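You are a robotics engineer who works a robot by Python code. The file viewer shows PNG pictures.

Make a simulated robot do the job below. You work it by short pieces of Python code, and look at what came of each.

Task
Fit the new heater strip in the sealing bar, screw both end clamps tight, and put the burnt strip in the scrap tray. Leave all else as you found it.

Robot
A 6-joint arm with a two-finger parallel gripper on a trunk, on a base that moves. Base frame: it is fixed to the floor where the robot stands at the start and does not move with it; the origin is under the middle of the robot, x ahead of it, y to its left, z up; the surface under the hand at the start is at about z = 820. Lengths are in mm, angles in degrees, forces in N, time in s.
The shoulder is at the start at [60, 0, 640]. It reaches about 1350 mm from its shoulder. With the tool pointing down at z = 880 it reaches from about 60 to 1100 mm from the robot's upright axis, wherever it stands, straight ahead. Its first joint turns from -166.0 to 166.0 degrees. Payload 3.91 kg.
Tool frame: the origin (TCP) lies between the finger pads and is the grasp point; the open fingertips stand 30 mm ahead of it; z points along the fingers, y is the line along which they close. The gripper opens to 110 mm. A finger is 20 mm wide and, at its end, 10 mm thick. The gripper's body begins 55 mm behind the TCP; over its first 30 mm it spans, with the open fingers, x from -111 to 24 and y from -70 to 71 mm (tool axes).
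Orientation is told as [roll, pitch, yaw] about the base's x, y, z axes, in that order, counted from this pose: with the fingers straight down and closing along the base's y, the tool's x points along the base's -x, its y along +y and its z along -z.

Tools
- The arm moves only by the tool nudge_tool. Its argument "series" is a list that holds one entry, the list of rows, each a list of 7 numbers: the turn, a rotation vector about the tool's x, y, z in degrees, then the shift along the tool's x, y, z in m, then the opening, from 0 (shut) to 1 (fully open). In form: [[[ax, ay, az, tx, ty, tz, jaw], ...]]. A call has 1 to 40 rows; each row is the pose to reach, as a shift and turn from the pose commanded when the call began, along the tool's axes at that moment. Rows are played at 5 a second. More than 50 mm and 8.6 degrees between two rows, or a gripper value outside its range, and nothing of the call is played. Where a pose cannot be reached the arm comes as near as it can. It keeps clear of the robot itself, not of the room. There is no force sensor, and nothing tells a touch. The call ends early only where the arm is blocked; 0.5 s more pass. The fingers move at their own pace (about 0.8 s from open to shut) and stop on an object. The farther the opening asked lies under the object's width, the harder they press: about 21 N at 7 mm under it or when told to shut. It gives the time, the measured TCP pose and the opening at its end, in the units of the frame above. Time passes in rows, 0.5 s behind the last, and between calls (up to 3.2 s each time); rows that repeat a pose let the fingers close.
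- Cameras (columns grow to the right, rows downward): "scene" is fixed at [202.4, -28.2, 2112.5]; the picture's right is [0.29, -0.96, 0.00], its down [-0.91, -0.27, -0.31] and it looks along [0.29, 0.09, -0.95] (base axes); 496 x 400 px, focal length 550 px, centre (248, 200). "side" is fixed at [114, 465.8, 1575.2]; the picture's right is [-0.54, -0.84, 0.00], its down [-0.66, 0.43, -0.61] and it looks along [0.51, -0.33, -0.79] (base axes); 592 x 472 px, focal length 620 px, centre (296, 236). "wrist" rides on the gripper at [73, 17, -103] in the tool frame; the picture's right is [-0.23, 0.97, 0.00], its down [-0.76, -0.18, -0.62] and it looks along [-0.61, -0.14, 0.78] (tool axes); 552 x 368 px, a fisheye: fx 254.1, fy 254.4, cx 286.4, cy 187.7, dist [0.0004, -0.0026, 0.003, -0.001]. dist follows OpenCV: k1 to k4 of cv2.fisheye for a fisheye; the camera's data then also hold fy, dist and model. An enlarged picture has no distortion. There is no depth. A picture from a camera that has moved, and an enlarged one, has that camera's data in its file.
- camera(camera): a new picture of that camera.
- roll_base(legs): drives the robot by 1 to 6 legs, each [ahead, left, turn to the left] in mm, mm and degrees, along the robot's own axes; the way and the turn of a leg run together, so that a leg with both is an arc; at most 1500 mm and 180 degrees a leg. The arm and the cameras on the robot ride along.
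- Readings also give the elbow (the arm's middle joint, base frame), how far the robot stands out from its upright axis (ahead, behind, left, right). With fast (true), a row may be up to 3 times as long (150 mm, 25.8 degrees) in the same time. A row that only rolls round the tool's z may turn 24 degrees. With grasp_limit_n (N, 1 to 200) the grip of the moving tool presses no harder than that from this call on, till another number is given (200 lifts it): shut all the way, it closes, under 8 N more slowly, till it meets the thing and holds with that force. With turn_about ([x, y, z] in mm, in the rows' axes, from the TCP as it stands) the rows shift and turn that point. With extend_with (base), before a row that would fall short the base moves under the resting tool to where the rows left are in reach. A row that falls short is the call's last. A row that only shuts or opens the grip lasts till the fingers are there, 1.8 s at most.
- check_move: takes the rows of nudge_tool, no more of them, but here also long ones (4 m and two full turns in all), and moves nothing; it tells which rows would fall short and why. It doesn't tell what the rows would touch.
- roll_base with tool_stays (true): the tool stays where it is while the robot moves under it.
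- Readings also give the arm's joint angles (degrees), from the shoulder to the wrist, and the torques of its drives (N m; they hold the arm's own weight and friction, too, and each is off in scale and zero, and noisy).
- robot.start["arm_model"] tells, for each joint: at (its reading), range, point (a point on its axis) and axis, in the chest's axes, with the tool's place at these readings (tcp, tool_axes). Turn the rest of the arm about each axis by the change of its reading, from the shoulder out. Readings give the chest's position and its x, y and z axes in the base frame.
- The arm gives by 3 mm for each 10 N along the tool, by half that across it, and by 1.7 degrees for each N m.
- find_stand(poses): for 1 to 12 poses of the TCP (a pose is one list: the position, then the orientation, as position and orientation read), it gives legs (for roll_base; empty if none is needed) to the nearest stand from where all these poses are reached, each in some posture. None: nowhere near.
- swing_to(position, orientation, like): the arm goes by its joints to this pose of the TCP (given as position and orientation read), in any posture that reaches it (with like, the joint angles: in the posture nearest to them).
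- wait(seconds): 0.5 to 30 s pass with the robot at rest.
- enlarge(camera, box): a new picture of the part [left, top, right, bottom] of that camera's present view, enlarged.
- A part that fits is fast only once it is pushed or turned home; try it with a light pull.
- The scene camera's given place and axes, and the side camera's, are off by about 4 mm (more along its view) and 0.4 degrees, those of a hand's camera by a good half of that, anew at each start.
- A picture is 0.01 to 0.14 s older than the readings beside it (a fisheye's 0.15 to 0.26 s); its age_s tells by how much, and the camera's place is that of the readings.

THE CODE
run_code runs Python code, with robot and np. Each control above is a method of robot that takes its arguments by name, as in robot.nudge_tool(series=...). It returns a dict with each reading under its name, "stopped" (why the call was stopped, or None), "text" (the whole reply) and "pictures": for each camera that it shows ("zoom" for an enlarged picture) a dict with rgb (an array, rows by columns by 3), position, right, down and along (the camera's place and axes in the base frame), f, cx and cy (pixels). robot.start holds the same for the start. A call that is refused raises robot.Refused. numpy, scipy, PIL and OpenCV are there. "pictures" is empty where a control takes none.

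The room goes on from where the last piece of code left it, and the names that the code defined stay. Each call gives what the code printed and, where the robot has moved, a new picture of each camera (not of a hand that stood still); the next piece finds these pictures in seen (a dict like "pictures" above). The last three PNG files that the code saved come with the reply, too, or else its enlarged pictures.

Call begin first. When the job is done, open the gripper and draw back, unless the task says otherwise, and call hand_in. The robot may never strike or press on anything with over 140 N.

Request:
begin()

```text
The code runs in /workdir/runs/start0.
clock: 0.0
position: [658.4, -79.0, 1020.4]
orientation: [-0.1, 0.2, 0.0]
grip_width: 110.0
joint angles: [7.5, 0.5, 0.0, 94.7, 0.0, 84.7, -7.5]
joint torques: [-3.07, -28.5, 1.51, -24.97, 0.46, 0.19, 0.26]
elbow: [111.4, -7.5, 1231.3]
robot x, y, heading: [-3.1, -3.9, 0.2]
stands out: [780.0, 305.0, 305.0, 305.0]
chest position: [60.9, -0.2, 640.1]
chest axes: [[1.0, 0.0, -0.0031], [0.0, 1.0, 0.0003], [0.0031, -0.0003, 1.0]]
at 0 s; pictures: scene, wrist, side
```

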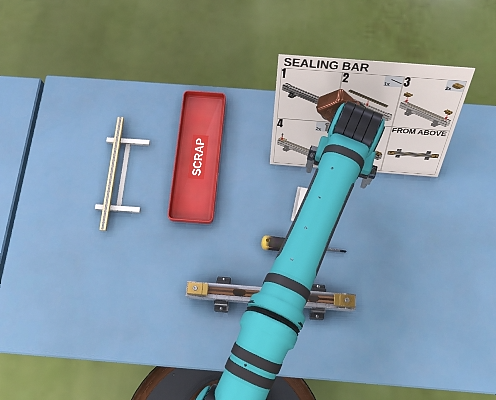

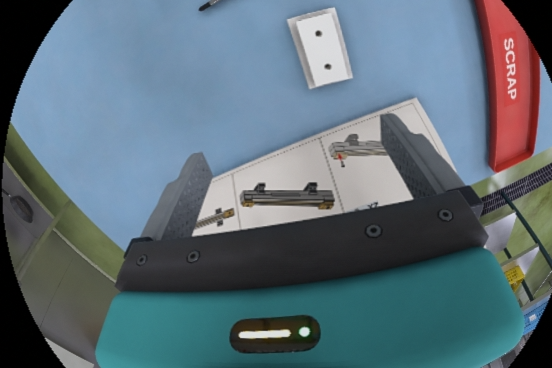

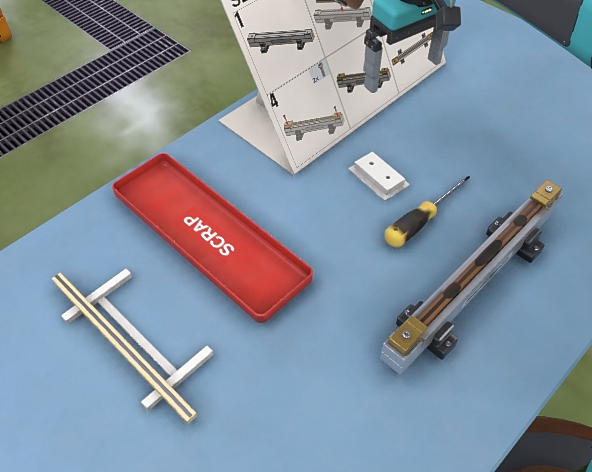

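```python
import json
print({k:(v if k not in('pictures','text') else None) for k,v in robot.start.items()})
from PIL import Image
def save(p,name):
    Image.fromarray(np.asarray(p['rgb']).astype(np.uint8)).save(name)
r=robot.enlarge(camera='scene',box=[265,45,485,190]); save(r['pictures']['zoom'],'a.png')
print(r['pictures']['zoom']['rgb'].shape, {k:v for k,v in r['pictures']['zoom'].items() if k!='rgb'})
r=robot.enlarge(camera='side',box=[220,0,460,180]); save(r['pictures']['zoom'],'b.png')
r=robot.enlarge(camera='side',box=[360,160,580,390]); save(r['pictures']['zoom'],'c.png')
```

```text
{'stopped': None, 'text': None, 'clock': 0.0, 'position': [658.4, -79.0, 1020.4], 'orientation': [-0.1, 0.2, 0.0], 'grip_width': 110.0, 'joint angles': [7.5, 0.5, 0.0, 94.7, 0.0, 84.7, -7.5], 'joint torques': [-3.07, -28.5, 1.51, -24.97, 0.46, 0.19, 0.26], 'elbow': [111.4, -7.5, 1231.3], 'robot x, y, heading': [-3.1, -3.9, 0.2], 'stands out': [780.0, 305.0, 305.0, 305.0], 'chest position': [60.9, -0.2, 640.1], 'chest axes': [[1.0, 0.0, -0.0031], [0.0, 1.0, 0.0003], [0.0031, -0.0003, 1.0]], 'pictures': None, 'arm_model': {'at': [7.49, 0.48, 0.0, 94.72, 0.01, 84.69, -7.49], 'range': [[-164.0, 164.0], [-84.0, 118.0], [0.0, 0.0], [2.0, 147.0], [-164.0, 164.0], [-115.0, 115.0], [-172.0, 172.0]], 'point': [[-1.5, 0.1, -149.3], [-2.0, 0.2, 0.7], [-1.0, 0.0, 178.5], [46.9, -6.3, 593.3], [223.9, -29.6, 624.0], [591.4, -78.0, 591.5], [591.8, -78.0, 521.5]], 'axis': [[0.0031, -0.0003, -1.0], [0.1304, 0.9915, 0.0001], [0.0, 0.0, 0.0], [0.1304, 0.9915, 0.0001], [0.9877, -0.1299, -0.0874], [0.1304, 0.9915, 0.0003], [0.0052, -0.0004, -1.0]], 'slides': [False, False, False, False, False, False, False], 'tcp': [592.5, -78.0, 386.5], 'tool_axes': [[-1.0, 0.0001, -0.0052], [0.0001, 1.0, -0.0003], [0.0052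, -0.0004, -1.0]]}}
(400, 496, 3) {'position': array([ 202.4,  -28.2, 2112.5]), 'right': array([ 0.2873, -0.9579,  0.    ]), 'down': array([-0.9114, -0.2733, -0.3075]), 'along': array([ 0.2945,  0.0883, -0.9515]), 'f': 1238.9, 'cx': -38.3, 'cy': 386.0, 'age_s': 0.055}
at 0 s; pictures: a.png, b.png, c.png
```

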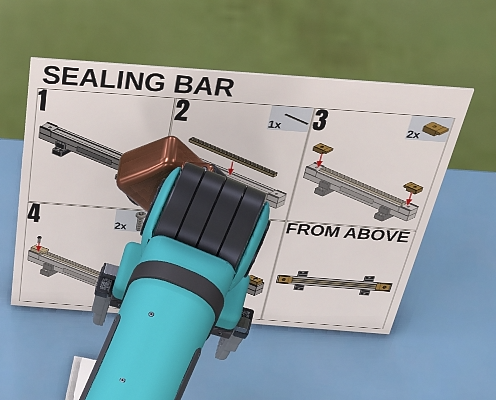

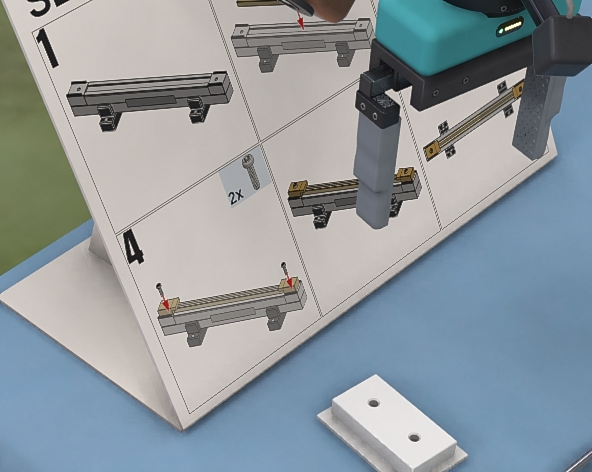

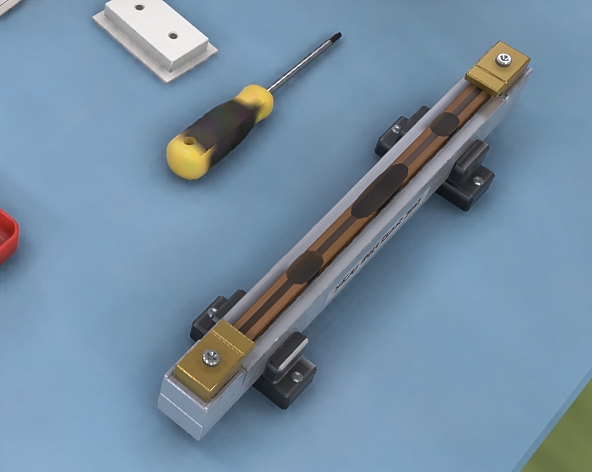

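```python
def zoom(cam,box,name):
    r=robot.enlarge(camera=cam,box=list(box)); p=r['pictures']['zoom']; save(p,name); return p
z1=zoom('side',[365,300,465,380],'a.png')
z2=zoom('side',[490,165,590,245],'b.png')
z3=zoom('side',[370,160,495,260],'c.png')
```

```text
at 0 s; pictures: a.png, b.png, c.png
```

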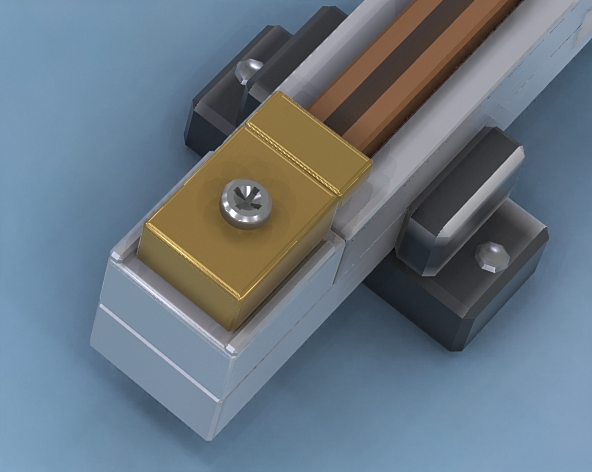

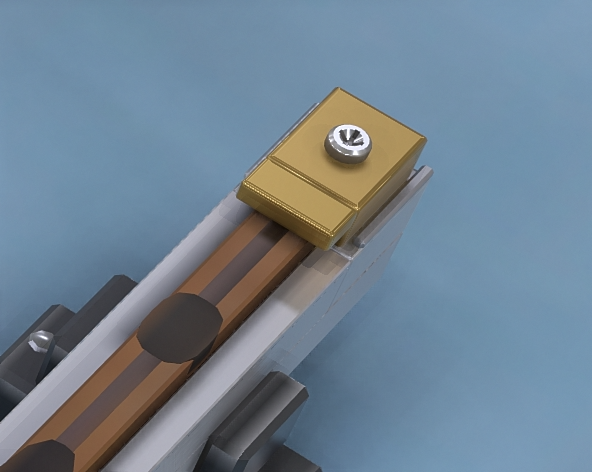

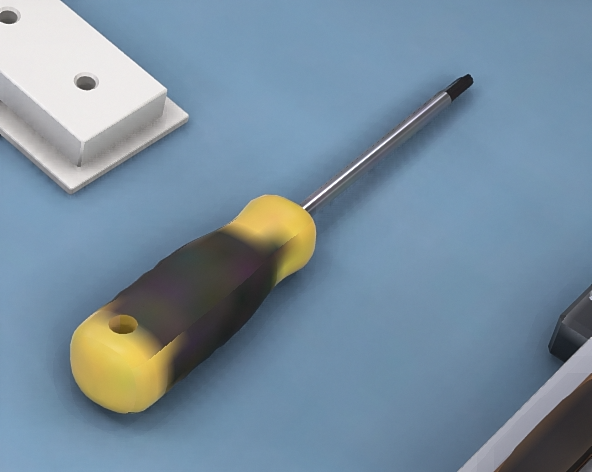

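```python
import cv2
from scipy.spatial.transform import Rotation as Rot
np.set_printoptions(precision=2,suppress=True,linewidth=160)
R0=np.diag([-1.,1,-1])
def o2R(o): return Rot.from_euler('xyz',o,degrees=True).as_matrix()@R0
def R2o(R): return Rot.from_matrix(R@R0.T).as_euler('xyz',degrees=True)
def axes(p):
    A=np.array([p['right'],p['down'],p['along']],float).T
    u,s,vt=np.linalg.svd(A); return u@vt
def isfish(p): return p.get('dist') is not None and 'fish' in str(p.get('model',''))
def ray(p,uv):
    A=axes(p); fy=p.get('fy',p['f'])
    x=(uv[0]-p['cx'])/p['f']; y=(uv[1]-p['cy'])/fy
    if isfish(p):
        td=np.hypot(x,y); k=p['dist']; t=td
        for _ in range(10): t=td/(1+k[0]*t**2+k[1]*t**4+k[2]*t**6+k[3]*t**8)
        d=np.array([x/td*np.sin(t),y/td*np.sin(t),np.cos(t)]) if td>1e-9 else np.array([0,0,1.])
    else:
        d=np.array([x,y,1.]); d/=np.linalg.norm(d)
    return np.array(p['position'],float),A@d
def proj(p,X):
    A=axes(p); c=A.T@(np.array(X,float)-np.array(p['position'])); fy=p.get('fy',p['f'])
    if isfish(p):
        r=np.hypot(c[0],c[1]); t=np.arctan2(r,c[2]); k=p['dist']; td=t*(1+k[0]*t**2+k[1]*t**4+k[2]*t**6+k[3]*t**8)
        return np.array([p['cx']+p['f']*td*c[0]/r,p['cy']+fy*td*c[1]/r])
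    return np.array([p['cx']+p['f']*c[0]/c[2],p['cy']+fy*c[1]/c[2]])
def onz(p,uv,z):
    o,d=ray(p,uv); return o+d*(z-o[2])/d[2]
def tri(obs):
    A=np.zeros((3,3));b=np.zeros(3);rs=[ray(p,uv) for p,uv in obs]
    for o,d in rs:
        M=np.eye(3)-np.outer(d,d);A+=M;b+=M@o
    X=np.linalg.solve(A,b)
    return X,np.array([np.linalg.norm(np.cross(X-o,d)) for o,d in rs])
P0=robot.start['pictures']
print({k:v for k,v in P0['wrist'].items() if k!='rgb'})
S,D=P0['scene'],P0['side']
for n,a,b in [('screwL',(197,288),(406.5,334.5)),('screwR',(345,300),(549,189)),('handle end',(263,242),(389,240)),('tip',(347,251),(470,177)),('strip far',(120,118),(57,275)),('strip near',(103,229),(191,419)),('tray far-left',(184,92),(112,186)),('tray near right',(213,223),(313,272))]:
    print(n,*tri([(S,a),(D,b)]))
print(robot.start['text'])
```

```text
{'position': array([ 585.8,  -61.2, 1125. ]), 'right': array([0.23, 0.97, 0.  ]), 'down': array([ 0.76, -0.18,  0.62]), 'along': array([ 0.61, -0.14, -0.78]), 'f': 254.1, 'cx': 286.4, 'cy': 187.7, 'fy': 254.4, 'dist': array([ 0., -0.,  0., -0.]), 'model': 'fisheye', 'age_s': 0.207}
screwL [356.51 138.1  875.69] [3.67 3.67]
screwR [ 423.93 -184.67  893.44] [4.67 4.67]
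handle end [516.77  29.19 818.39] [5.93 5.93]
tip [ 554.05 -172.24  810.6 ] [4.24 4.24]
strip far [723.77 477.52 826.82] [6.7 6.7]
strip near [435.09 413.82 808.73] [3.26 3.26]
tray far-left [842.4  342.63 828.36] [6.82 6.82]
tray near right [528.13 160.41 820.45] [7.49 7.49]
clock: 0.0
position: [658.4, -79.0, 1020.4]
orientation: [-0.1, 0.2, 0.0]
grip_width: 110.0
joint angles: [7.5, 0.5, 0.0, 94.7, 0.0, 84.7, -7.5]
joint torques: [-3.07, -28.5, 1.51, -24.97, 0.46, 0.19, 0.26]
elbow: [111.4, -7.5, 1231.3]
robot x, y, heading: [-3.1, -3.9, 0.2]
stands out: [780.0, 305.0, 305.0, 305.0]
chest position: [60.9, -0.2, 640.1]
chest axes: [[1.0, 0.0, -0.0031], [0.0, 1.0, 0.0003], [0.0031, -0.0003, 1.0]]
at 0 s; pictures: none, as the robot has not moved
```

```python
print(tri([(S,(270,163)),(D,(295,173))]))
class St: pass
st=St(); st.p=np.array(robot.start['position'],float); st.R=o2R([0,0,0]); st.jaw=1.0; st.last=robot.start; st.log=[]
def rows_for(wps,p0,R0_,step=40.,ang=7.,roll=None):
    rows=[];pc,Rc=p0.copy(),R0_.copy()
    for (p,R,j) in wps:
        rv=Rot.from_matrix(Rc.T@R).as_rotvec()
        n=max(1,int(np.ceil(max(np.linalg.norm(p-pc)/step,np.degrees(np.linalg.norm(rv))/ang)-1e-6)))
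        for i in range(1,n+1):
            pi=pc+(p-pc)*i/n; Ri=Rc@Rot.from_rotvec(rv*i/n).as_matrix()
            rows.append((pi,Ri,j))
        pc,Rc=p,R
    return rows
def enc(rows,p0,R0_):
    return [[*map(float,np.degrees(Rot.from_matrix(R0_.T@R).as_rotvec())),*map(float,R0_.T@(p-p0)/1000),float(j)] for p,R,j in rows]
def play(rows,quiet=False,**kw):
    r=None
    for k in range(0,len(rows),40):
        ch=rows[k:k+40]
        r=robot.nudge_tool(series=[enc(ch,st.p,st.R)],**kw)
        st.p,st.R,st.jaw=ch[-1][0].copy(),ch[-1][1].copy(),ch[-1][2]; st.last=r
        if r['stopped']:
            print('STOPPED',r['stopped'],r['text']); st.p=np.array(r['position'],float); st.R=o2R(r['orientation']); break
    if not quiet: rep(r)
    return r
def rep(r):
    e=np.array(r['position'])-st.p; ea=np.degrees(Rot.from_matrix(o2R(r['orientation'])@st.R.T).as_rotvec())
    print('pos',r['position'],'ori',r['orientation'],'grip',r['grip_width'],'err',e,ea,'q',r['joint angles'])
def go(p=None,R=None,jaw=None,step=40.,ang=7.,hold=0,quiet=False,**kw):
    p=st.p if p is None else np.array(p,float)
    R=st.R if R is None else (o2R(R) if np.shape(R)==(3,) else R)
    j=st.jaw if jaw is None else jaw
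    rows=rows_for([(p,R,j)],st.p,st.R,step,ang); rows+= [rows[-1]]*hold
    return play(rows,quiet,**kw)
def check(wps):
    wps=[(np.array(p,float),o2R(R) if np.shape(R)==(3,) else R,st.jaw) for p,R in wps]
    rows=rows_for(wps,st.p,st.R,100,20)
    r=robot.check_move(series=[enc(rows,st.p,st.R)]); print(r['text']); return r
r=go([560,-60,1060]); r=go([400,60,1080],[0,0,0])
print(r['text'])
```

```text
(array([720.5 ,  70.19, 811.47]), array([5.04, 5.04]))
pos [555.4, -59.8, 1065.9] ori [-0.1, 0.2, 0.0] grip 110.0 err [-4.6  0.2  5.9] [-0.1  0.2  0. ] q [6.9, -9.5, 0.0, 100.1, 0.0, 89.4, -6.9]
pos [397.3, 61.6, 1084.6] ori [-0.2, 0.1, 0.0] grip 110.0 err [-2.7  1.6  4.6] [-0.2  0.1  0. ] q [-10.4, -24.2, 0.0, 109.5, -0.1, 94.7, 10.3]
clock: 4.0
position: [397.3, 61.6, 1084.6]
orientation: [-0.2, 0.1, 0.0]
grip_width: 110.0
joint angles: [-10.4, -24.2, 0.0, 109.5, -0.1, 94.7, 10.3]
joint torques: [-2.67, -1.71, 1.65, -24.48, 0.35, 0.14, 0.22]
elbow: [-136.2, -36.5, 1201.0]
joints allow a turn about the tool's z of: [160.0, -180.0]
robot x, y, heading: [-3.1, -3.9, 0.2]
stands out: [518.0, 305.0, 305.0, 305.0]
chest position: [61.4, 0.6, 640.3]
chest axes: [[1.0, -0.0001, -0.0009], [0.0001, 1.0, 0.0], [0.0009, 0.0, 1.0]]
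at 4 s; pictures: scene, wrist, side
```

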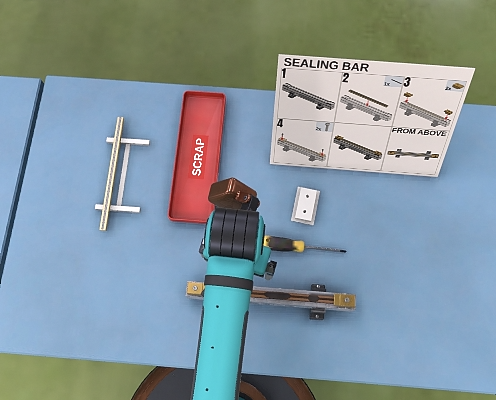

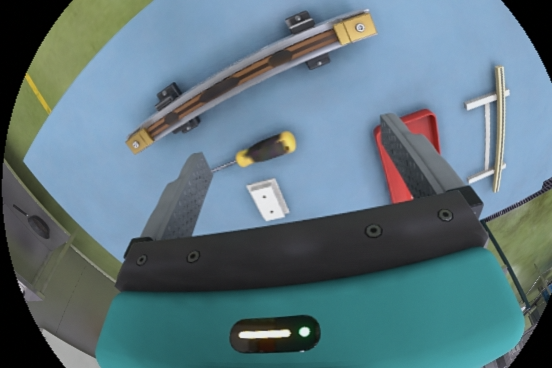

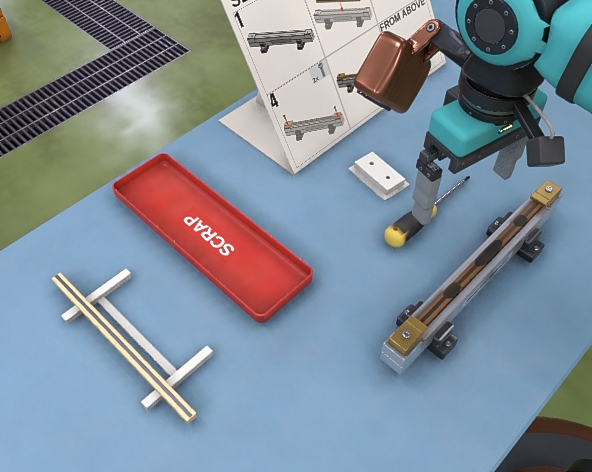

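```python
def sync():
    r=st.last; st.p=np.array(r['position'],float); 
    Rm=o2R(r['orientation']); st.R=Rm
sync()
z1=zoom('scene',[268,55,378,143],'a.png')
z2=zoom('scene',[365,65,475,153],'b.png')
z3=zoom('scene',[268,110,448,185],'c.png')
```

```text
at 4 s; pictures: a.png, b.png, c.png
```

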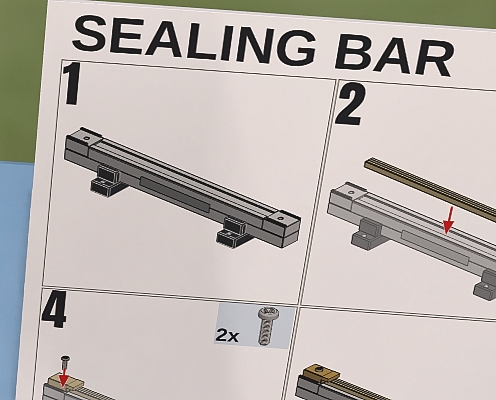

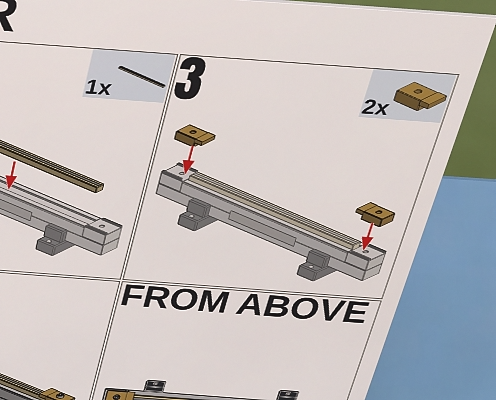

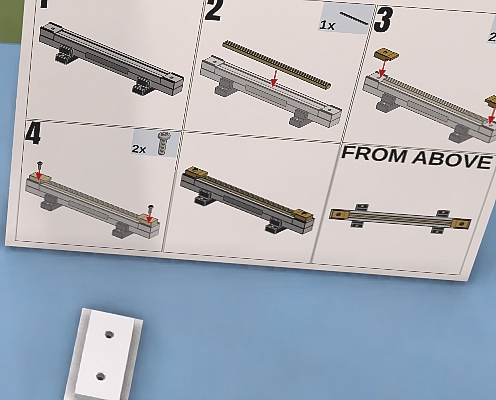

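```python
def grab(cam='wrist'):
    r=robot.camera(camera=cam); return r['pictures'][cam]
st.pics={}
def pose_now():
    r=st.last; return np.array(r['position'],float),o2R(r['orientation'])
def camnow(cam):
    if cam!='wrist': return P0[cam]
    p,R=pose_now(); w=dict(P0['wrist']); 
    w['position']=p+R@np.array([73,17,-103.]); w['right']=R@np.array([-0.23,0.97,0]); w['down']=R@np.array([-0.76,-0.18,-0.62]); w['along']=R@np.array([-0.61,-0.14,0.78]); return w
def look(X,name=None,w=92,cam='wrist'):
    c=camnow(cam); uv=proj(c,X); H,W=P0[cam]['rgb'].shape[:2]; h=w*H/W
    l=float(np.clip(uv[0]-w/2,0,W-w)); t=float(np.clip(uv[1]-h/2,0,H-h))
    r=robot.enlarge(camera=cam,box=[int(round(l)),int(round(t)),int(round(l+w)),int(round(t+h))]); p=dict(r['pictures']['zoom'])
    p['tcp']=pose_now(); p['cam']=cam
    if name: save(p,name+'.png'); st.pics[name]=p
    return p
r=go([400,100,980],[0,0,0]); sync()
p=look([356,138,880],'a',w=120)
print({k:v for k,v in p.items() if k!='rgb'}); print(p['rgb'].shape)
w=grab(); print({k:(np.array(v).tolist()) for k,v in w.items() if k!='rgb'})
```

```text
pos [400.4, 101.2, 978.5] ori [-0.2, 0.3, 0.0] grip 110.0 err [ 0.4  1.2 -1.5] [-0.2  0.3  0. ] q [-16.7, -23.6, 0.0, 120.2, 0.0, 83.5, 16.7]
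{'position': array([ 326.5,  118.3, 1081.6]), 'right': array([ 0.23,  0.97, -0.  ]), 'down': array([ 0.76, -0.18,  0.62]), 'along': array([ 0.61, -0.14, -0.78]), 'f': 918.5, 'cx': 116.1, 'cy': 888.4, 'age_s': 0.21, 'tcp': (array([400.4, 101.2, 978.5]), array([[-1.  , -0.  , -0.01],
       [-0.  ,  1.  , -0.  ],
       [ 0.01, -0.  , -1.  ]])), 'cam': 'wrist'}
(552, 552, 3)
{'position': [326.5, 118.3, 1081.6], 'right': [0.2261, 0.9741, -0.0018], 'down': [0.7633, -0.176, 0.6216], 'along': [0.6052, -0.142, -0.7833], 'f': 254.1, 'cx': 286.4, 'cy': 187.7, 'fy': 254.4, 'dist': [0.0004, -0.0026, 0.003, -0.001], 'model': 'fisheye', 'age_s': 0.21}
at 5 s; pictures: scene, wrist, side, a.png
```

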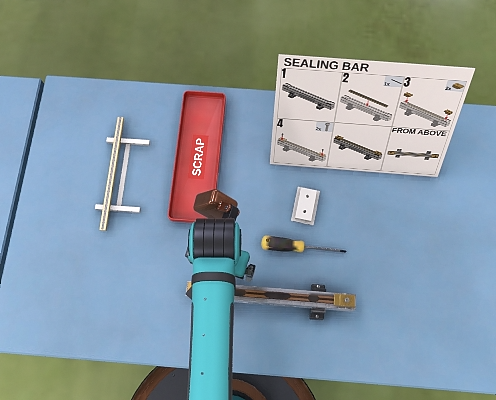

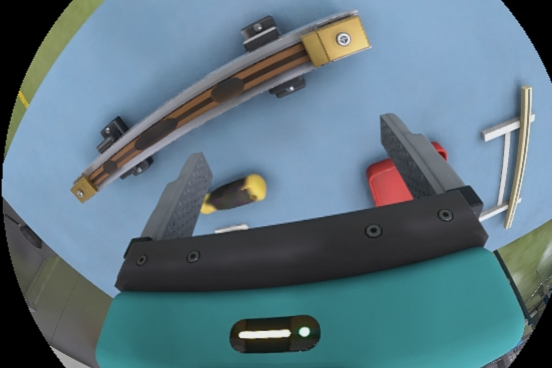

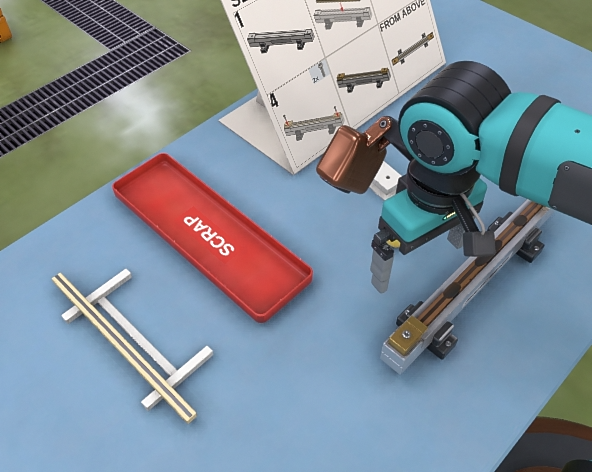

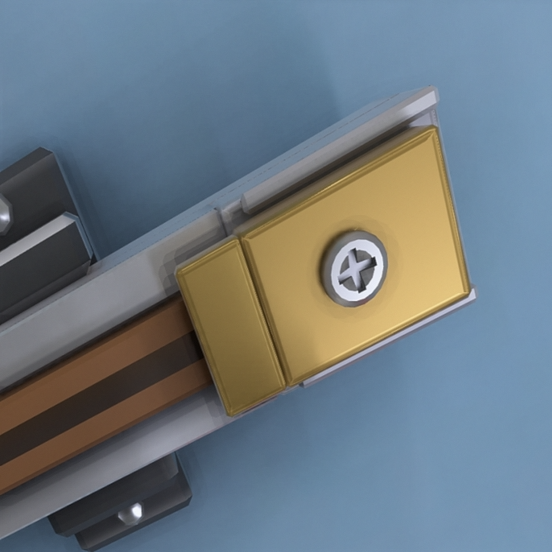

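```python
print(onz(st.pics['a'],(356,268),880))
def montage(ims,name,cols=3,size=None):
    ims=[np.asarray(i['rgb'] if isinstance(i,dict) else i).astype(np.uint8) for i in ims]
    if size: ims=[cv2.resize(i,(size,int(size*i.shape[0]/i.shape[1])),interpolation=cv2.INTER_AREA) for i in ims]
    h=max(i.shape[0] for i in ims); w=max(i.shape[1] for i in ims); rows=(len(ims)+cols-1)//cols
    M=np.zeros((rows*h,cols*w,3),np.uint8)
    for k,i in enumerate(ims): M[(k//cols)*h:(k//cols)*h+i.shape[0],(k%cols)*w:(k%cols)*w+i.shape[1]]=i
    Image.fromarray(M).save(name+'.png')
cal=[st.pics['a']]
for yaw,dp in [(0,[0,0,0]),(60,[0,0,0]),(120,[0,0,0]),(-60,[0,0,0]),(-120,[0,0,0])]:
    go(np.array([358,138,960.])+dp,[0,0,yaw],hold=1)
    cal.append(look([356,138,880],w=100))
montage(cal,'m')
```

```text
[351.4  157.05 880.  ]
pos [358.9, 136.1, 960.5] ori [0.3, -0.4, 0.1] grip 110.0 err [ 0.9 -1.9  0.5] [ 0.3 -0.4  0.1] q [-24.5, -26.4, 0.0, 123.9, 0.1, 82.0, 24.5]
pos [359.8, 136.0, 959.1] ori [-0.1, -0.8, 60.0] grip 110.0 err [ 1.8 -2.  -0.9] [ 0.64 -0.49 -0.  ] q [-24.5, -26.5, 0.0, 124.1, 0.4, 81.6, -35.6]
pos [359.5, 136.2, 958.7] ori [-0.6, -0.2, 120.1] grip 110.0 err [ 1.5 -1.8 -1.3] [ 0.47 -0.42  0.1 ] q [-24.4, -26.3, 0.0, 124.0, 0.2, 81.8, -95.7]
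pos [362.0, 136.3, 957.5] ori [0.4, 0.0, -60.1] grip 110.0 err [ 4.  -1.7 -2.5] [ 0.2  -0.35 -0.1 ] q [-24.5, -26.3, 0.0, 123.9, 0.0, 81.8, 84.6]
pos [359.7, 137.1, 958.3] ori [0.3, 0.5, -119.9] grip 110.0 err [ 1.7 -0.9 -1.7] [ 0.28 -0.51  0.1 ] q [-24.5, -26.4, 0.0, 124.1, -0.1, 81.7, 144.4]
at 20 s; pictures: scene, wrist, side, m.png
```

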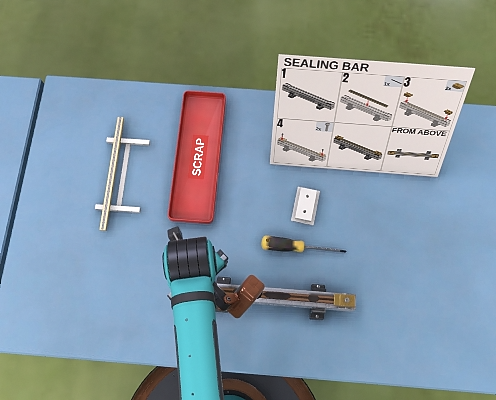

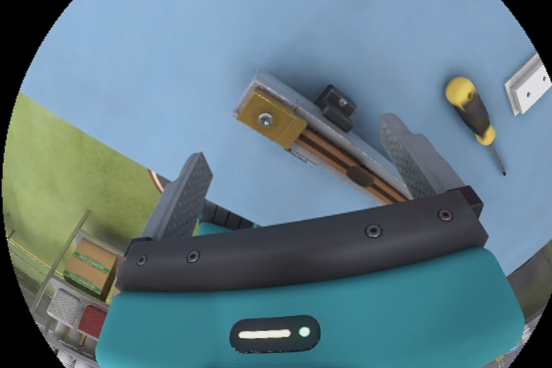

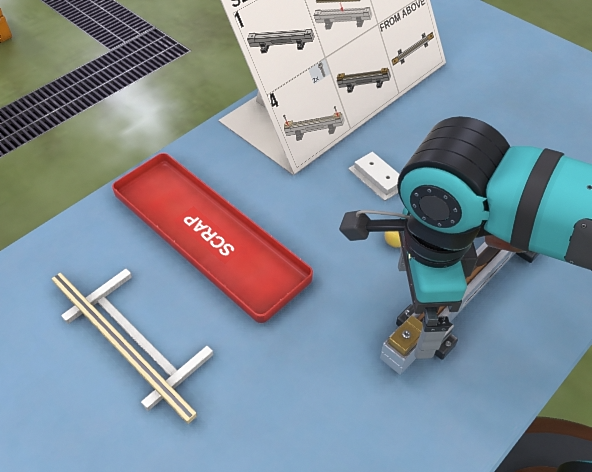

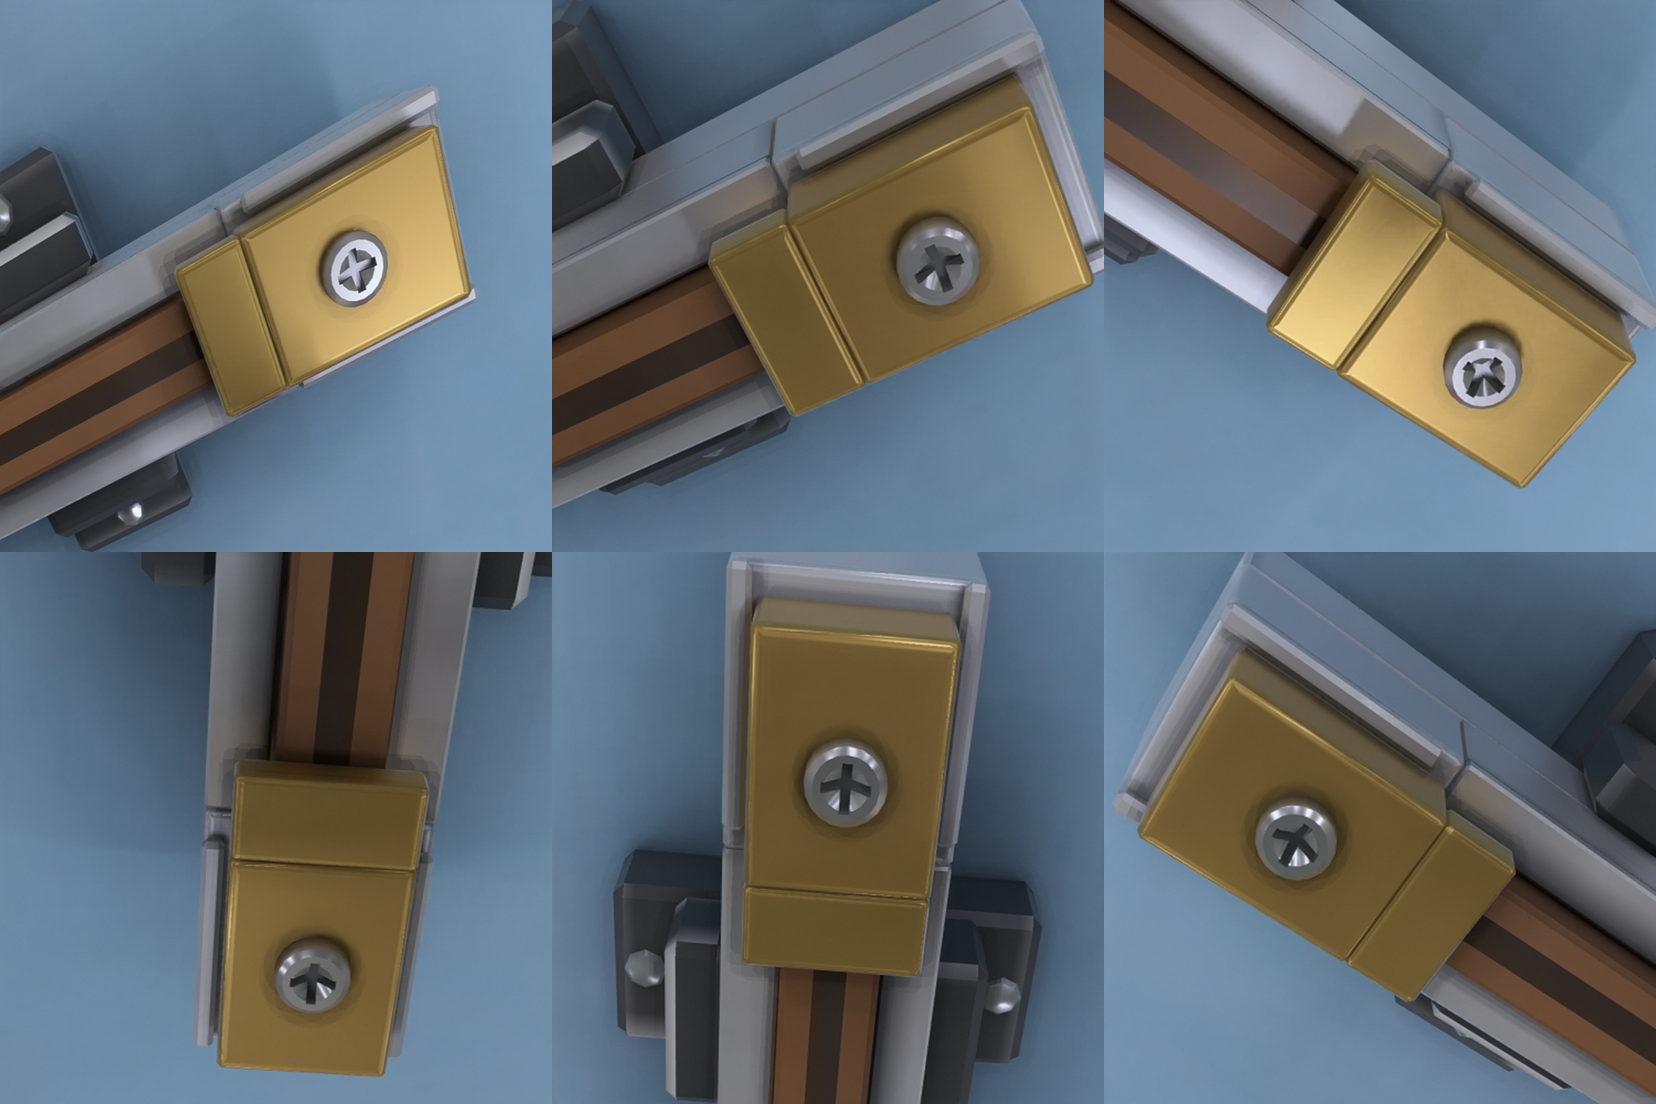

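```python
uvs=[(357,271),(386,268),(379,377),(312,429),(294,238),(192,293)]
X,res=tri(list(zip(cal,uvs))); print(X,res)
for p,uv in zip(cal,uvs):
    t,R=p['tcp']; print(onz(p,uv,X[2]), 'cam in tool',R.T@(p['position']-t), 'X in tool',R.T@(X-t), p['f'])
print(robot.wait(seconds=0.5)['text'])
print(robot.wait(seconds=0.5)['text'])
```

```text
[350.68 151.92 896.08] [2.29 1.98 2.77 3.26 2.32 4.67]
[349.88 154.09 896.08] cam in tool [  74.44   16.74 -102.77] X in tool [49.29 51.01 82.5 ] 918.5
[351.41 153.78 896.08] cam in tool [  71.46   17.06 -102.61] X in tool [ 8.64 15.5  64.44] 1294.7
[348.01 152.71 896.08] cam in tool [  72.83   18.62 -101.96] X in tool [-8.35 15.97 63.11] 1299.4
[347.83 150.32 896.08] cam in tool [  72.94   15.64 -102.62] X in tool [-17.8    0.4   62.68] 1307.3
[353.   151.61 896.08] cam in tool [  74.6    15.83 -104.79] X in tool [19.18 -2.45 61.4 ] 1297.9
[354.23 148.86 896.08] cam in tool [  73.24   18.82 -103.47] X in tool [  7.81 -15.53  62.21] 1307.3
clock: 20.3
position: [359.7, 137.1, 958.3]
orientation: [0.4, 0.5, -119.8]
grip_width: 110.0
joint angles: [-24.5, -26.4, 0.0, 124.1, -0.1, 81.7, 144.3]
joint torques: [-3.06, 0.0, 0.64, -24.84, 0.24, 0.41, 0.13]
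elbow: [-142.7, -91.1, 1191.4]
robot x, y, heading: [-3.1, -3.9, 0.2]
stands out: [435.0, 305.0, 305.0, 305.0]
chest position: [61.3, 0.6, 640.3]
chest axes: [[1.0, 0.0, -0.0008], [0.0, 1.0, 0.0001], [0.0008, -0.0001, 1.0]]
clock: 20.8
position: [359.7, 137.1, 958.3]
orientation: [0.4, 0.5, -119.8]
grip_width: 110.0
joint angles: [-24.5, -26.4, 0.0, 124.1, -0.1, 81.7, 144.3]
joint torques: [-2.87, -0.06, 0.56, -24.14, 0.1, 0.42, 0.22]
elbow: [-142.7, -91.1, 1191.4]
robot x, y, heading: [-3.1, -3.9, 0.2]
stands out: [435.0, 305.0, 305.0, 305.0]
chest position: [61.3, 0.6, 640.3]
chest axes: [[1.0, 0.0, -0.0008], [0.0, 1.0, 0.0001], [0.0008, -0.0001, 1.0]]
at 21 s; pictures: scene, wrist, side
```

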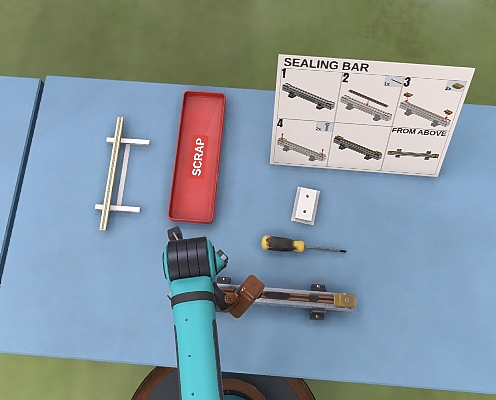

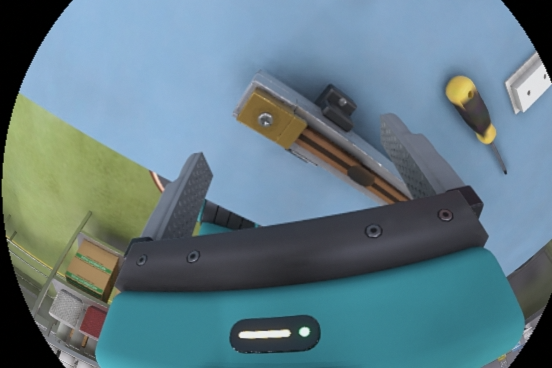

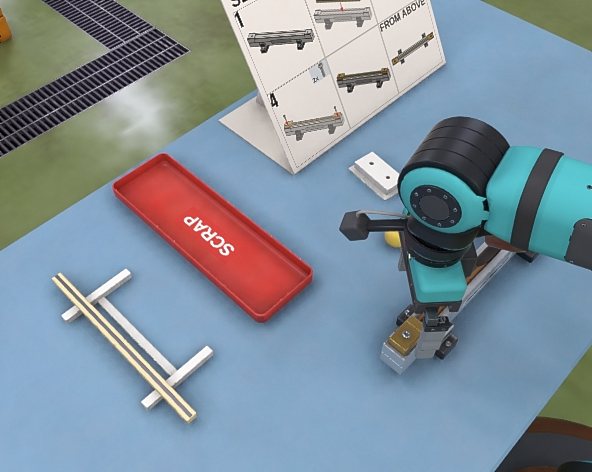

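```python
Rs=[Rot.from_matrix(p['tcp'][1].T@axes(p)) for p in cal]
Rtc=Rot.concatenate(Rs).mean().as_matrix(); print(np.round(Rtc.T,4).tolist())
for p in cal:
    Rt=axes(p)@Rtc.T
    print(p['position']-Rt@np.array([73,17,-103.]), R2o(Rt), '|', p['tcp'][0], R2o(p['tcp'][1]), np.degrees(Rot.from_matrix(Rt@o2R([0,0,R2o(Rt)[2]]).T).as_rotvec()))
am=robot.start['arm_model']
def fk(q,r=None):
    r=r or st.last
    T=np.eye(4)
    for i in range(7):
        a=np.array(am['axis'][i]); 
        if np.linalg.norm(a)<0.5: continue
        a=a/np.linalg.norm(a); Ri=Rot.from_rotvec(a*np.radians(q[i]-am['at'][i])).as_matrix(); pt=np.array(am['point'][i])
        Ti=np.eye(4); Ti[:3,:3]=Ri; Ti[:3,3]=pt-Ri@pt; T=T@Ti
    p=T[:3,:3]@np.array(am['tcp'])+T[:3,3]; R=T[:3,:3]@np.array(am['tool_axes']).T
    C=np.array(r['chest axes']).T
    return np.array(r['chest position'])+C@p, C@R
for q in [[-24.5, -26.4, 0.0, 123.9, 0.1, 82.0, 24.5],[-24.5, -26.5, 0.0, 124.1, 0.4, 81.6, -35.6],[-24.4, -26.3, 0.0, 124.0, 0.2, 81.8, -95.7],[-24.5, -26.3, 0.0, 123.9, 0.0, 81.8, 84.6],[-24.5, -26.4, 0.0, 124.1, -0.1, 81.7, 144.4]]:
    p,R=fk(q); print(p,R2o(R))
```

```text
[[-0.2275, 0.9738, -0.001], [-0.7614, -0.1785, -0.6232], [-0.607, -0.141, 0.7821]]
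[399.26 101.16 978.45] [-0.13  0.15  0.08] | [400.4 101.2 978.5] [-0.2  0.3 -0. ] [-0.13  0.15  0.  ]
[360.3  135.95 960.05] [ 0.24 -0.33  0.01] | [358.9 136.1 960.5] [ 0.3 -0.4  0.1] [ 0.24 -0.33  0.  ]
[358.66 136.91 958.11] [-0.21 -0.81 60.02] | [359.8 136.  959.1] [-0.1 -0.8 60. ] [ 0.6  -0.59 -0.  ]
[360.68 136.97 958.36] [ -0.63  -0.21 120.1 ] | [359.5 136.2 958.7] [ -0.6  -0.2 120.1] [ 0.5  -0.44 -0.  ]
[360.06 137.09 959.27] [  0.36   0.02 -60.12] | [362.  136.3 957.5] [  0.4   0.  -60.1] [ 0.2 -0.3 -0. ]
[361.76 136.37 958.62] [   0.48    0.59 -119.88] | [359.7 137.1 958.3] [   0.3    0.5 -119.9] [ 0.27 -0.7  -0.  ]
[357.12 137.27 962.69] [ 0.29 -0.55 -0.02]
[356.7  138.23 961.36] [-0.27 -0.95 60.04]
[357.96 137.35 961.16] [ -0.63  -0.07 120.07]
[358.47 137.45 962.13] [  0.72  -0.13 -60.11]
[357.71 136.66 960.78] [   0.56    0.49 -119.89]
at 21 s; pictures: none, as the robot has not moved
```

```python
st.R=Rot.from_rotvec(np.radians([0.33,-0.45,0])).as_matrix()@st.R; st.p=st.p+np.array([2.2,-1.4,-1.2])
def best_pose(p=None):
    # fuse TCP reading and camera-place reading
    t,R=pose_now()
    if p is not None and p.get('cam')=='wrist':
        Rc=axes(p)@Rtc.T; Rm=Rot.from_matrix([R,Rc]).mean().as_matrix()
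        return (t+p['position']-Rm@np.array([73,17,-103.]))/2,Rm
    return t,R
go([360,60,1000],[0,0,0])
fing=[]
def lookT(Xt,name=None,w=92):
    t,R=pose_now(); return look(t+R@np.array(Xt,float),name,w)
for j in (1.0,0.5,0.0):
    r=go([430,20,1000],[0,0,0],jaw=j,hold=5)
    g=r['grip_width']
    if j>0:
        fing.append((g,-1,lookT([0,-g/2,15],w=110))); fing.append((g,1,lookT([0,g/2,15],w=110)))
    else: fing.append((g,0,lookT([0,0,15],w=110)))
montage([f[2] for f in fing],'m')
```

```text
pos [359.4, 60.1, 1001.1] ori [0.3, 0.3, -0.2] grip 110.0 err [-0.6  0.1  1.1] [ 0.3  0.3 -0.2] q [-11.2, -28.6, 0.0, 120.9, 0.3, 87.9, 11.4]
pos [431.1, 21.4, 999.4] ori [0.1, 0.4, -0.2] grip 110.0 err [ 1.1  1.4 -0.6] [ 0.1  0.4 -0.2] q [-3.1, -21.8, 0.0, 116.9, 0.2, 85.2, 3.3]
pos [431.2, 21.2, 999.0] ori [-0.1, -0.1, -0.1] grip 54.6 err [ 1.2  1.2 -1. ] [-0.1 -0.1 -0.1] q [-3.4, -22.0, 0.0, 117.0, -0.1, 84.7, 3.7]
pos [431.6, 20.7, 998.9] ori [-0.1, 0.0, -0.1] grip 0.0 err [ 1.6  0.7 -1.1] [-0.1  0.  -0.1] q [-3.4, -21.9, 0.0, 117.0, -0.1, 84.8, 3.6]
at 31 s; pictures: scene, wrist, side, m.png
```

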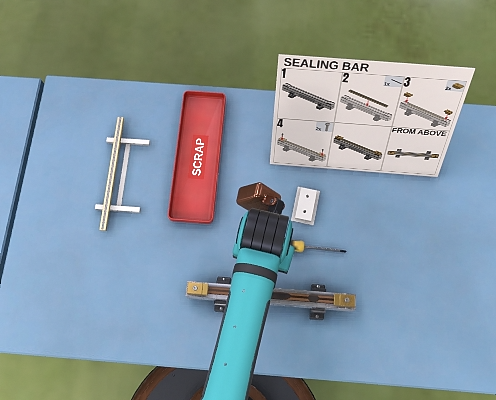

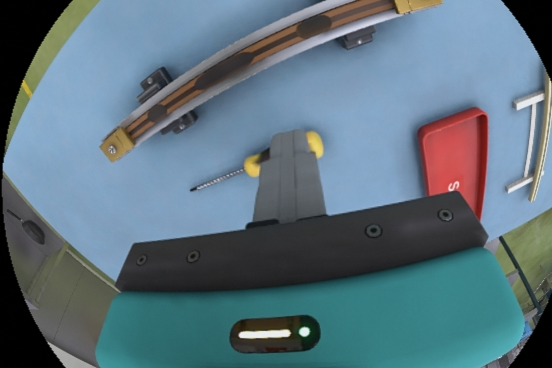

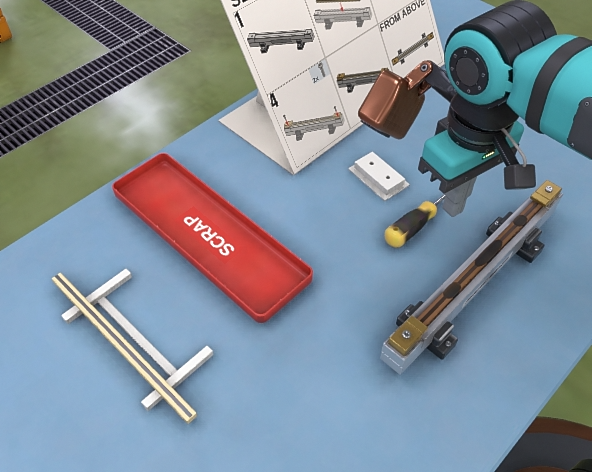

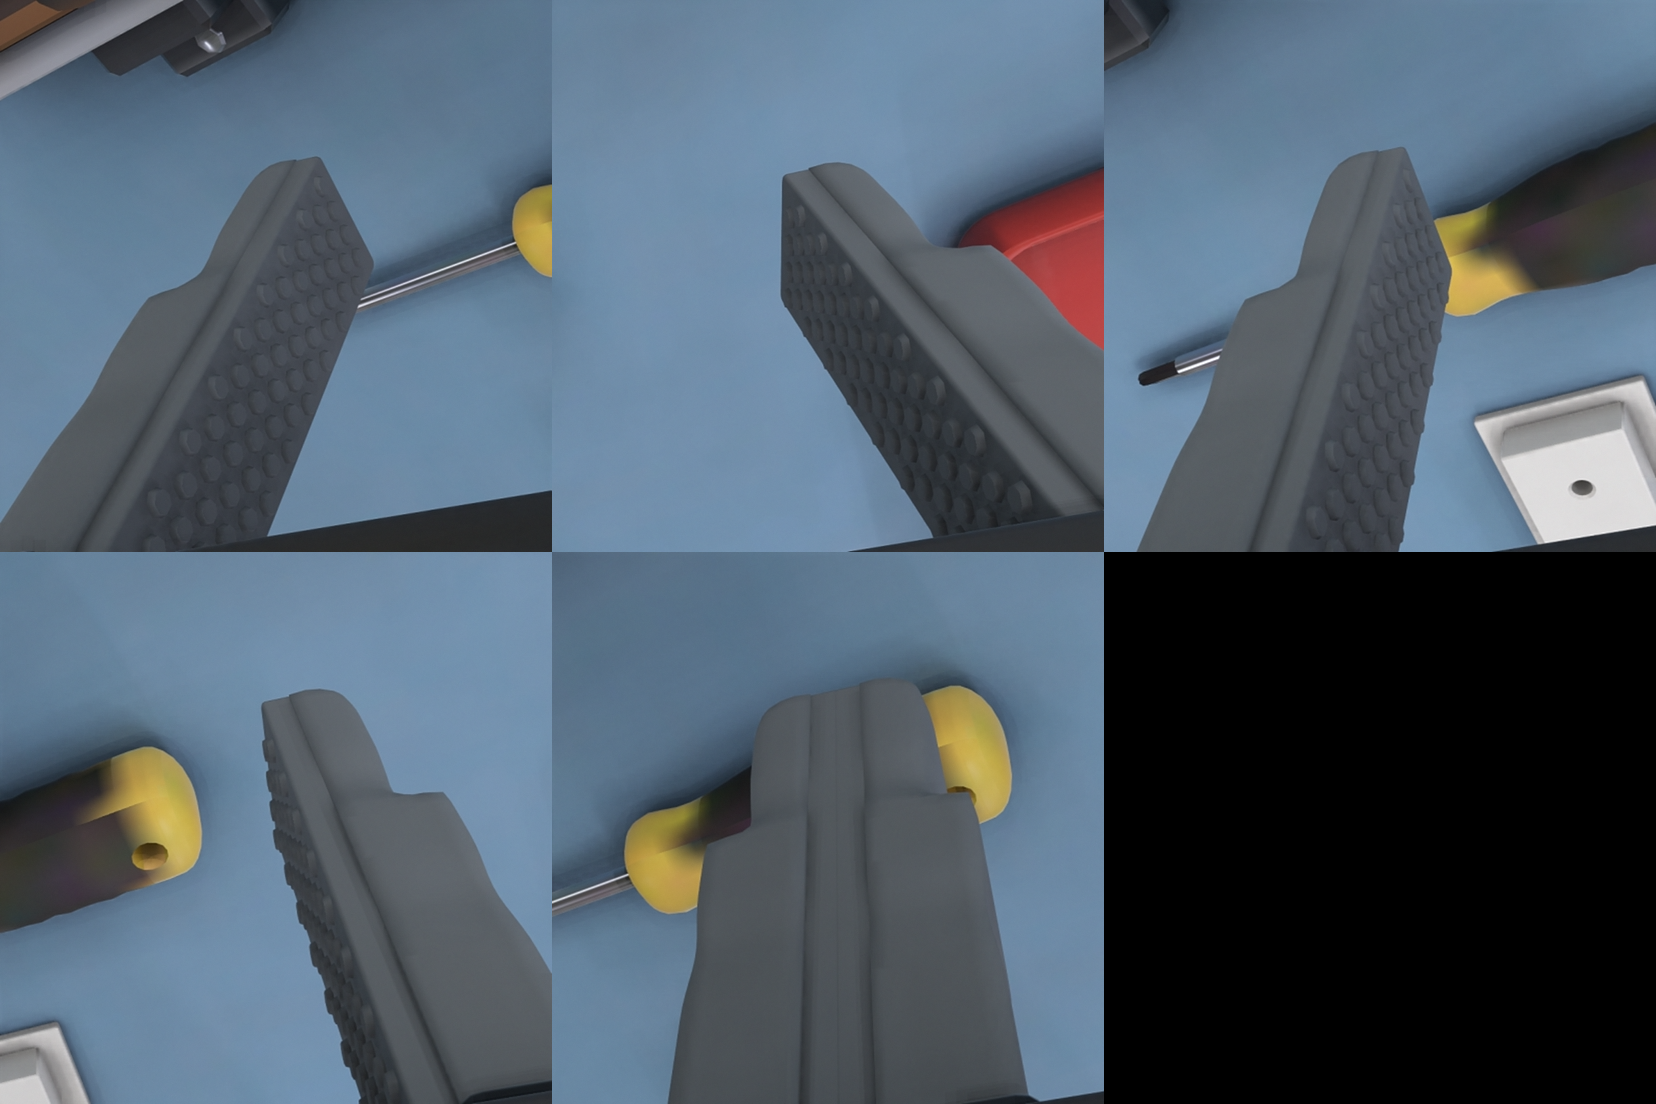

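```python
from scipy.optimize import least_squares
fobs=[(0,(319,156),10),(0,(374,265),-10),(1,(231,175),10),(1,(229,298),-10),(2,(301,147),10),(2,(348,272),-10),(3,(262,151),10),(4,(284,137),10)]
def pin(p,c): return np.array([p['cx']+p['f']*c[0]/c[2],p['cy']+p['f']*c[1]/c[2]])
poses=[best_pose(p) for p in cal]
mp=np.mean([t for t,R in poses[1:]],0)
def resid(x,pr=False):
    tc=np.array([73,17,-103.])+x[:3]; Rc=Rot.from_rotvec(np.radians(x[3:6])).as_matrix()@Rtc; out=[]
    for k,uv,xx in fobs:
        g,s,p=fing[k]; Xt=np.array([xx,s*(g/2+x[9]),30+x[10]]); e=pin(p,Rc.T@(Xt-tc))-uv; out+=list(e/2)
        if pr: print('f',e)
    for (t,R),p,uv,i in zip(poses,cal,uvs,range(6)):
        if i>0: t=0.5*t+0.5*mp
        e=pin(p,Rc.T@(R.T@(x[6:9]-t)-tc))-uv; out+=list(e/5)
        if pr: print('s',e)
    out+=list(x[:3]/2.5)+list(x[3:6]/0.25)+[x[9]/0.5,x[10]/0.5]
    return np.array(out)
s=least_squares(resid,np.r_[np.zeros(6),351,152,890,0,0]); print(s.x); resid(s.x,True); print(np.sqrt(np.diag(np.linalg.inv(s.jac.T@s.jac))))
```

```text
[  3.12  -3.2   -1.87  -0.35  -0.75   0.17 403.98  87.39 917.29   0.99   0.01]
f [-2.22  1.77]
f [0.58 2.12]
f [-3.56 -2.27]
f [-3.24  0.62]
f [-3.58  0.11]
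f [-0.88  1.37]
f [-3.05 -2.19]
f [-2.56  0.84]
s [-106.13  275.39]
s [-17.73  62.99]
s [ 33.34 -34.2 ]
s [ 145.61 -130.52]
s [22.2  33.87]
s [   6.98 -130.99]
[0.65 0.63 0.92 0.2  0.24 0.14 0.39 0.31 1.08 0.24 0.49]
at 31 s; pictures: none, as the robot has not moved
```

```python
def best_pose(p=None):
    if p is None: return pose_now()
    t,R=p['tcp']
    if p.get('cam')=='wrist':
        Rc=axes(p)@Rtc.T; Rm=Rot.from_matrix([R,Rc]).mean().as_matrix()
        return (t+p['position']-Rm@np.array([73,17,-103.]))/2,Rm
    return t,R
poses=[best_pose(p) for p in cal]
mp=np.mean([t for t,R in poses[1:]],0)
s=least_squares(resid,np.r_[np.zeros(6),351,152,890,0,0]); print(s.x); resid(s.x,True); print(np.sqrt(np.diag(np.linalg.inv(s.jac.T@s.jac))))
```

```text
[  1.28  -2.87  -1.48   0.01  -0.16   0.04 350.36 150.94 897.53   0.71   0.06]
f [-1.   -0.72]
f [1.45 1.27]
f [ 0.13 -1.28]
f [0.26 3.28]
f [-1.   -1.86]
f [1.35 1.26]
f [-1.19 -1.73]
f [-0.39  0.07]
s [-0.96  5.71]
s [-1.57  2.48]
s [ 7.32 -2.2 ]
s [-1.9  -0.69]
s [-0.52 -3.41]
s [0.9  2.21]
[0.65 0.62 0.87 0.2  0.23 0.14 0.3  0.31 0.94 0.23 0.49]
at 31 s; pictures: none, as the robot has not moved
```

```python
TC=np.array([73,17,-103.])+s.x[:3]; RC=Rot.from_rotvec(np.radians(s.x[3:6])).as_matrix()@Rtc
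SL=s.x[6:9].copy()
def setcam(p,pos,A):
    q=dict(p); q['position']=pos; q['right'],q['down'],q['along']=A[:,0],A[:,1],A[:,2]; return q
FIX={}
def W(p):
    if p.get('cam')=='wrist':
        t,R=best_pose(p); return setcam(p,t+R@TC,R@RC)
    if p.get('cam') in FIX: return setcam(p,*FIX[p['cam']])
    return p
def T(p): return setcam(p,TC,RC)
def camnow(cam):
    if cam!='wrist': return W(dict(P0[cam],cam=cam))
    p,R=pose_now(); return setcam(P0['wrist'],p+R@TC,R@RC)
calR=[]
go([425,-100,990],[0,0,0],jaw=1.0)
for yaw in (0,105,-75):
    go([430,-172,965],[0,0,yaw],hold=1)
    calR.append(look([432,-178,895],w=100))
montage(calR,'m')
```

```text
pos [425.3, -100.0, 986.2] ori [0.3, 0.1, -0.1] grip 110.3 err [ 0.3  0.  -3.8] [ 0.3  0.1 -0.1] q [15.4, -21.2, 0.0, 117.7, 0.3, 83.5, -15.3]
pos [430.3, -171.3, 964.5] ori [0.3, 0.2, -0.2] grip 110.3 err [ 0.3  0.7 -0.5] [ 0.3  0.2 -0.2] q [25.0, -18.2, 0.0, 118.0, 0.2, 80.3, -24.9]
pos [429.9, -171.2, 963.8] ori [0.1, 0.0, 105.0] grip 110.3 err [-0.1  0.8 -1.2] [-0.03  0.1  -0.  ] q [24.9, -18.2, 0.0, 117.9, -0.1, 80.3, -130.0]
pos [430.0, -173.2, 964.5] ori [0.1, 0.2, -74.8] grip 110.3 err [ 0.  -1.2 -0.5] [ 0.22 -0.04  0.2 ] q [25.2, -18.1, 0.0, 117.8, 0.2, 80.3, 49.6]
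at 43 s; pictures: scene, wrist, side, m.png
```

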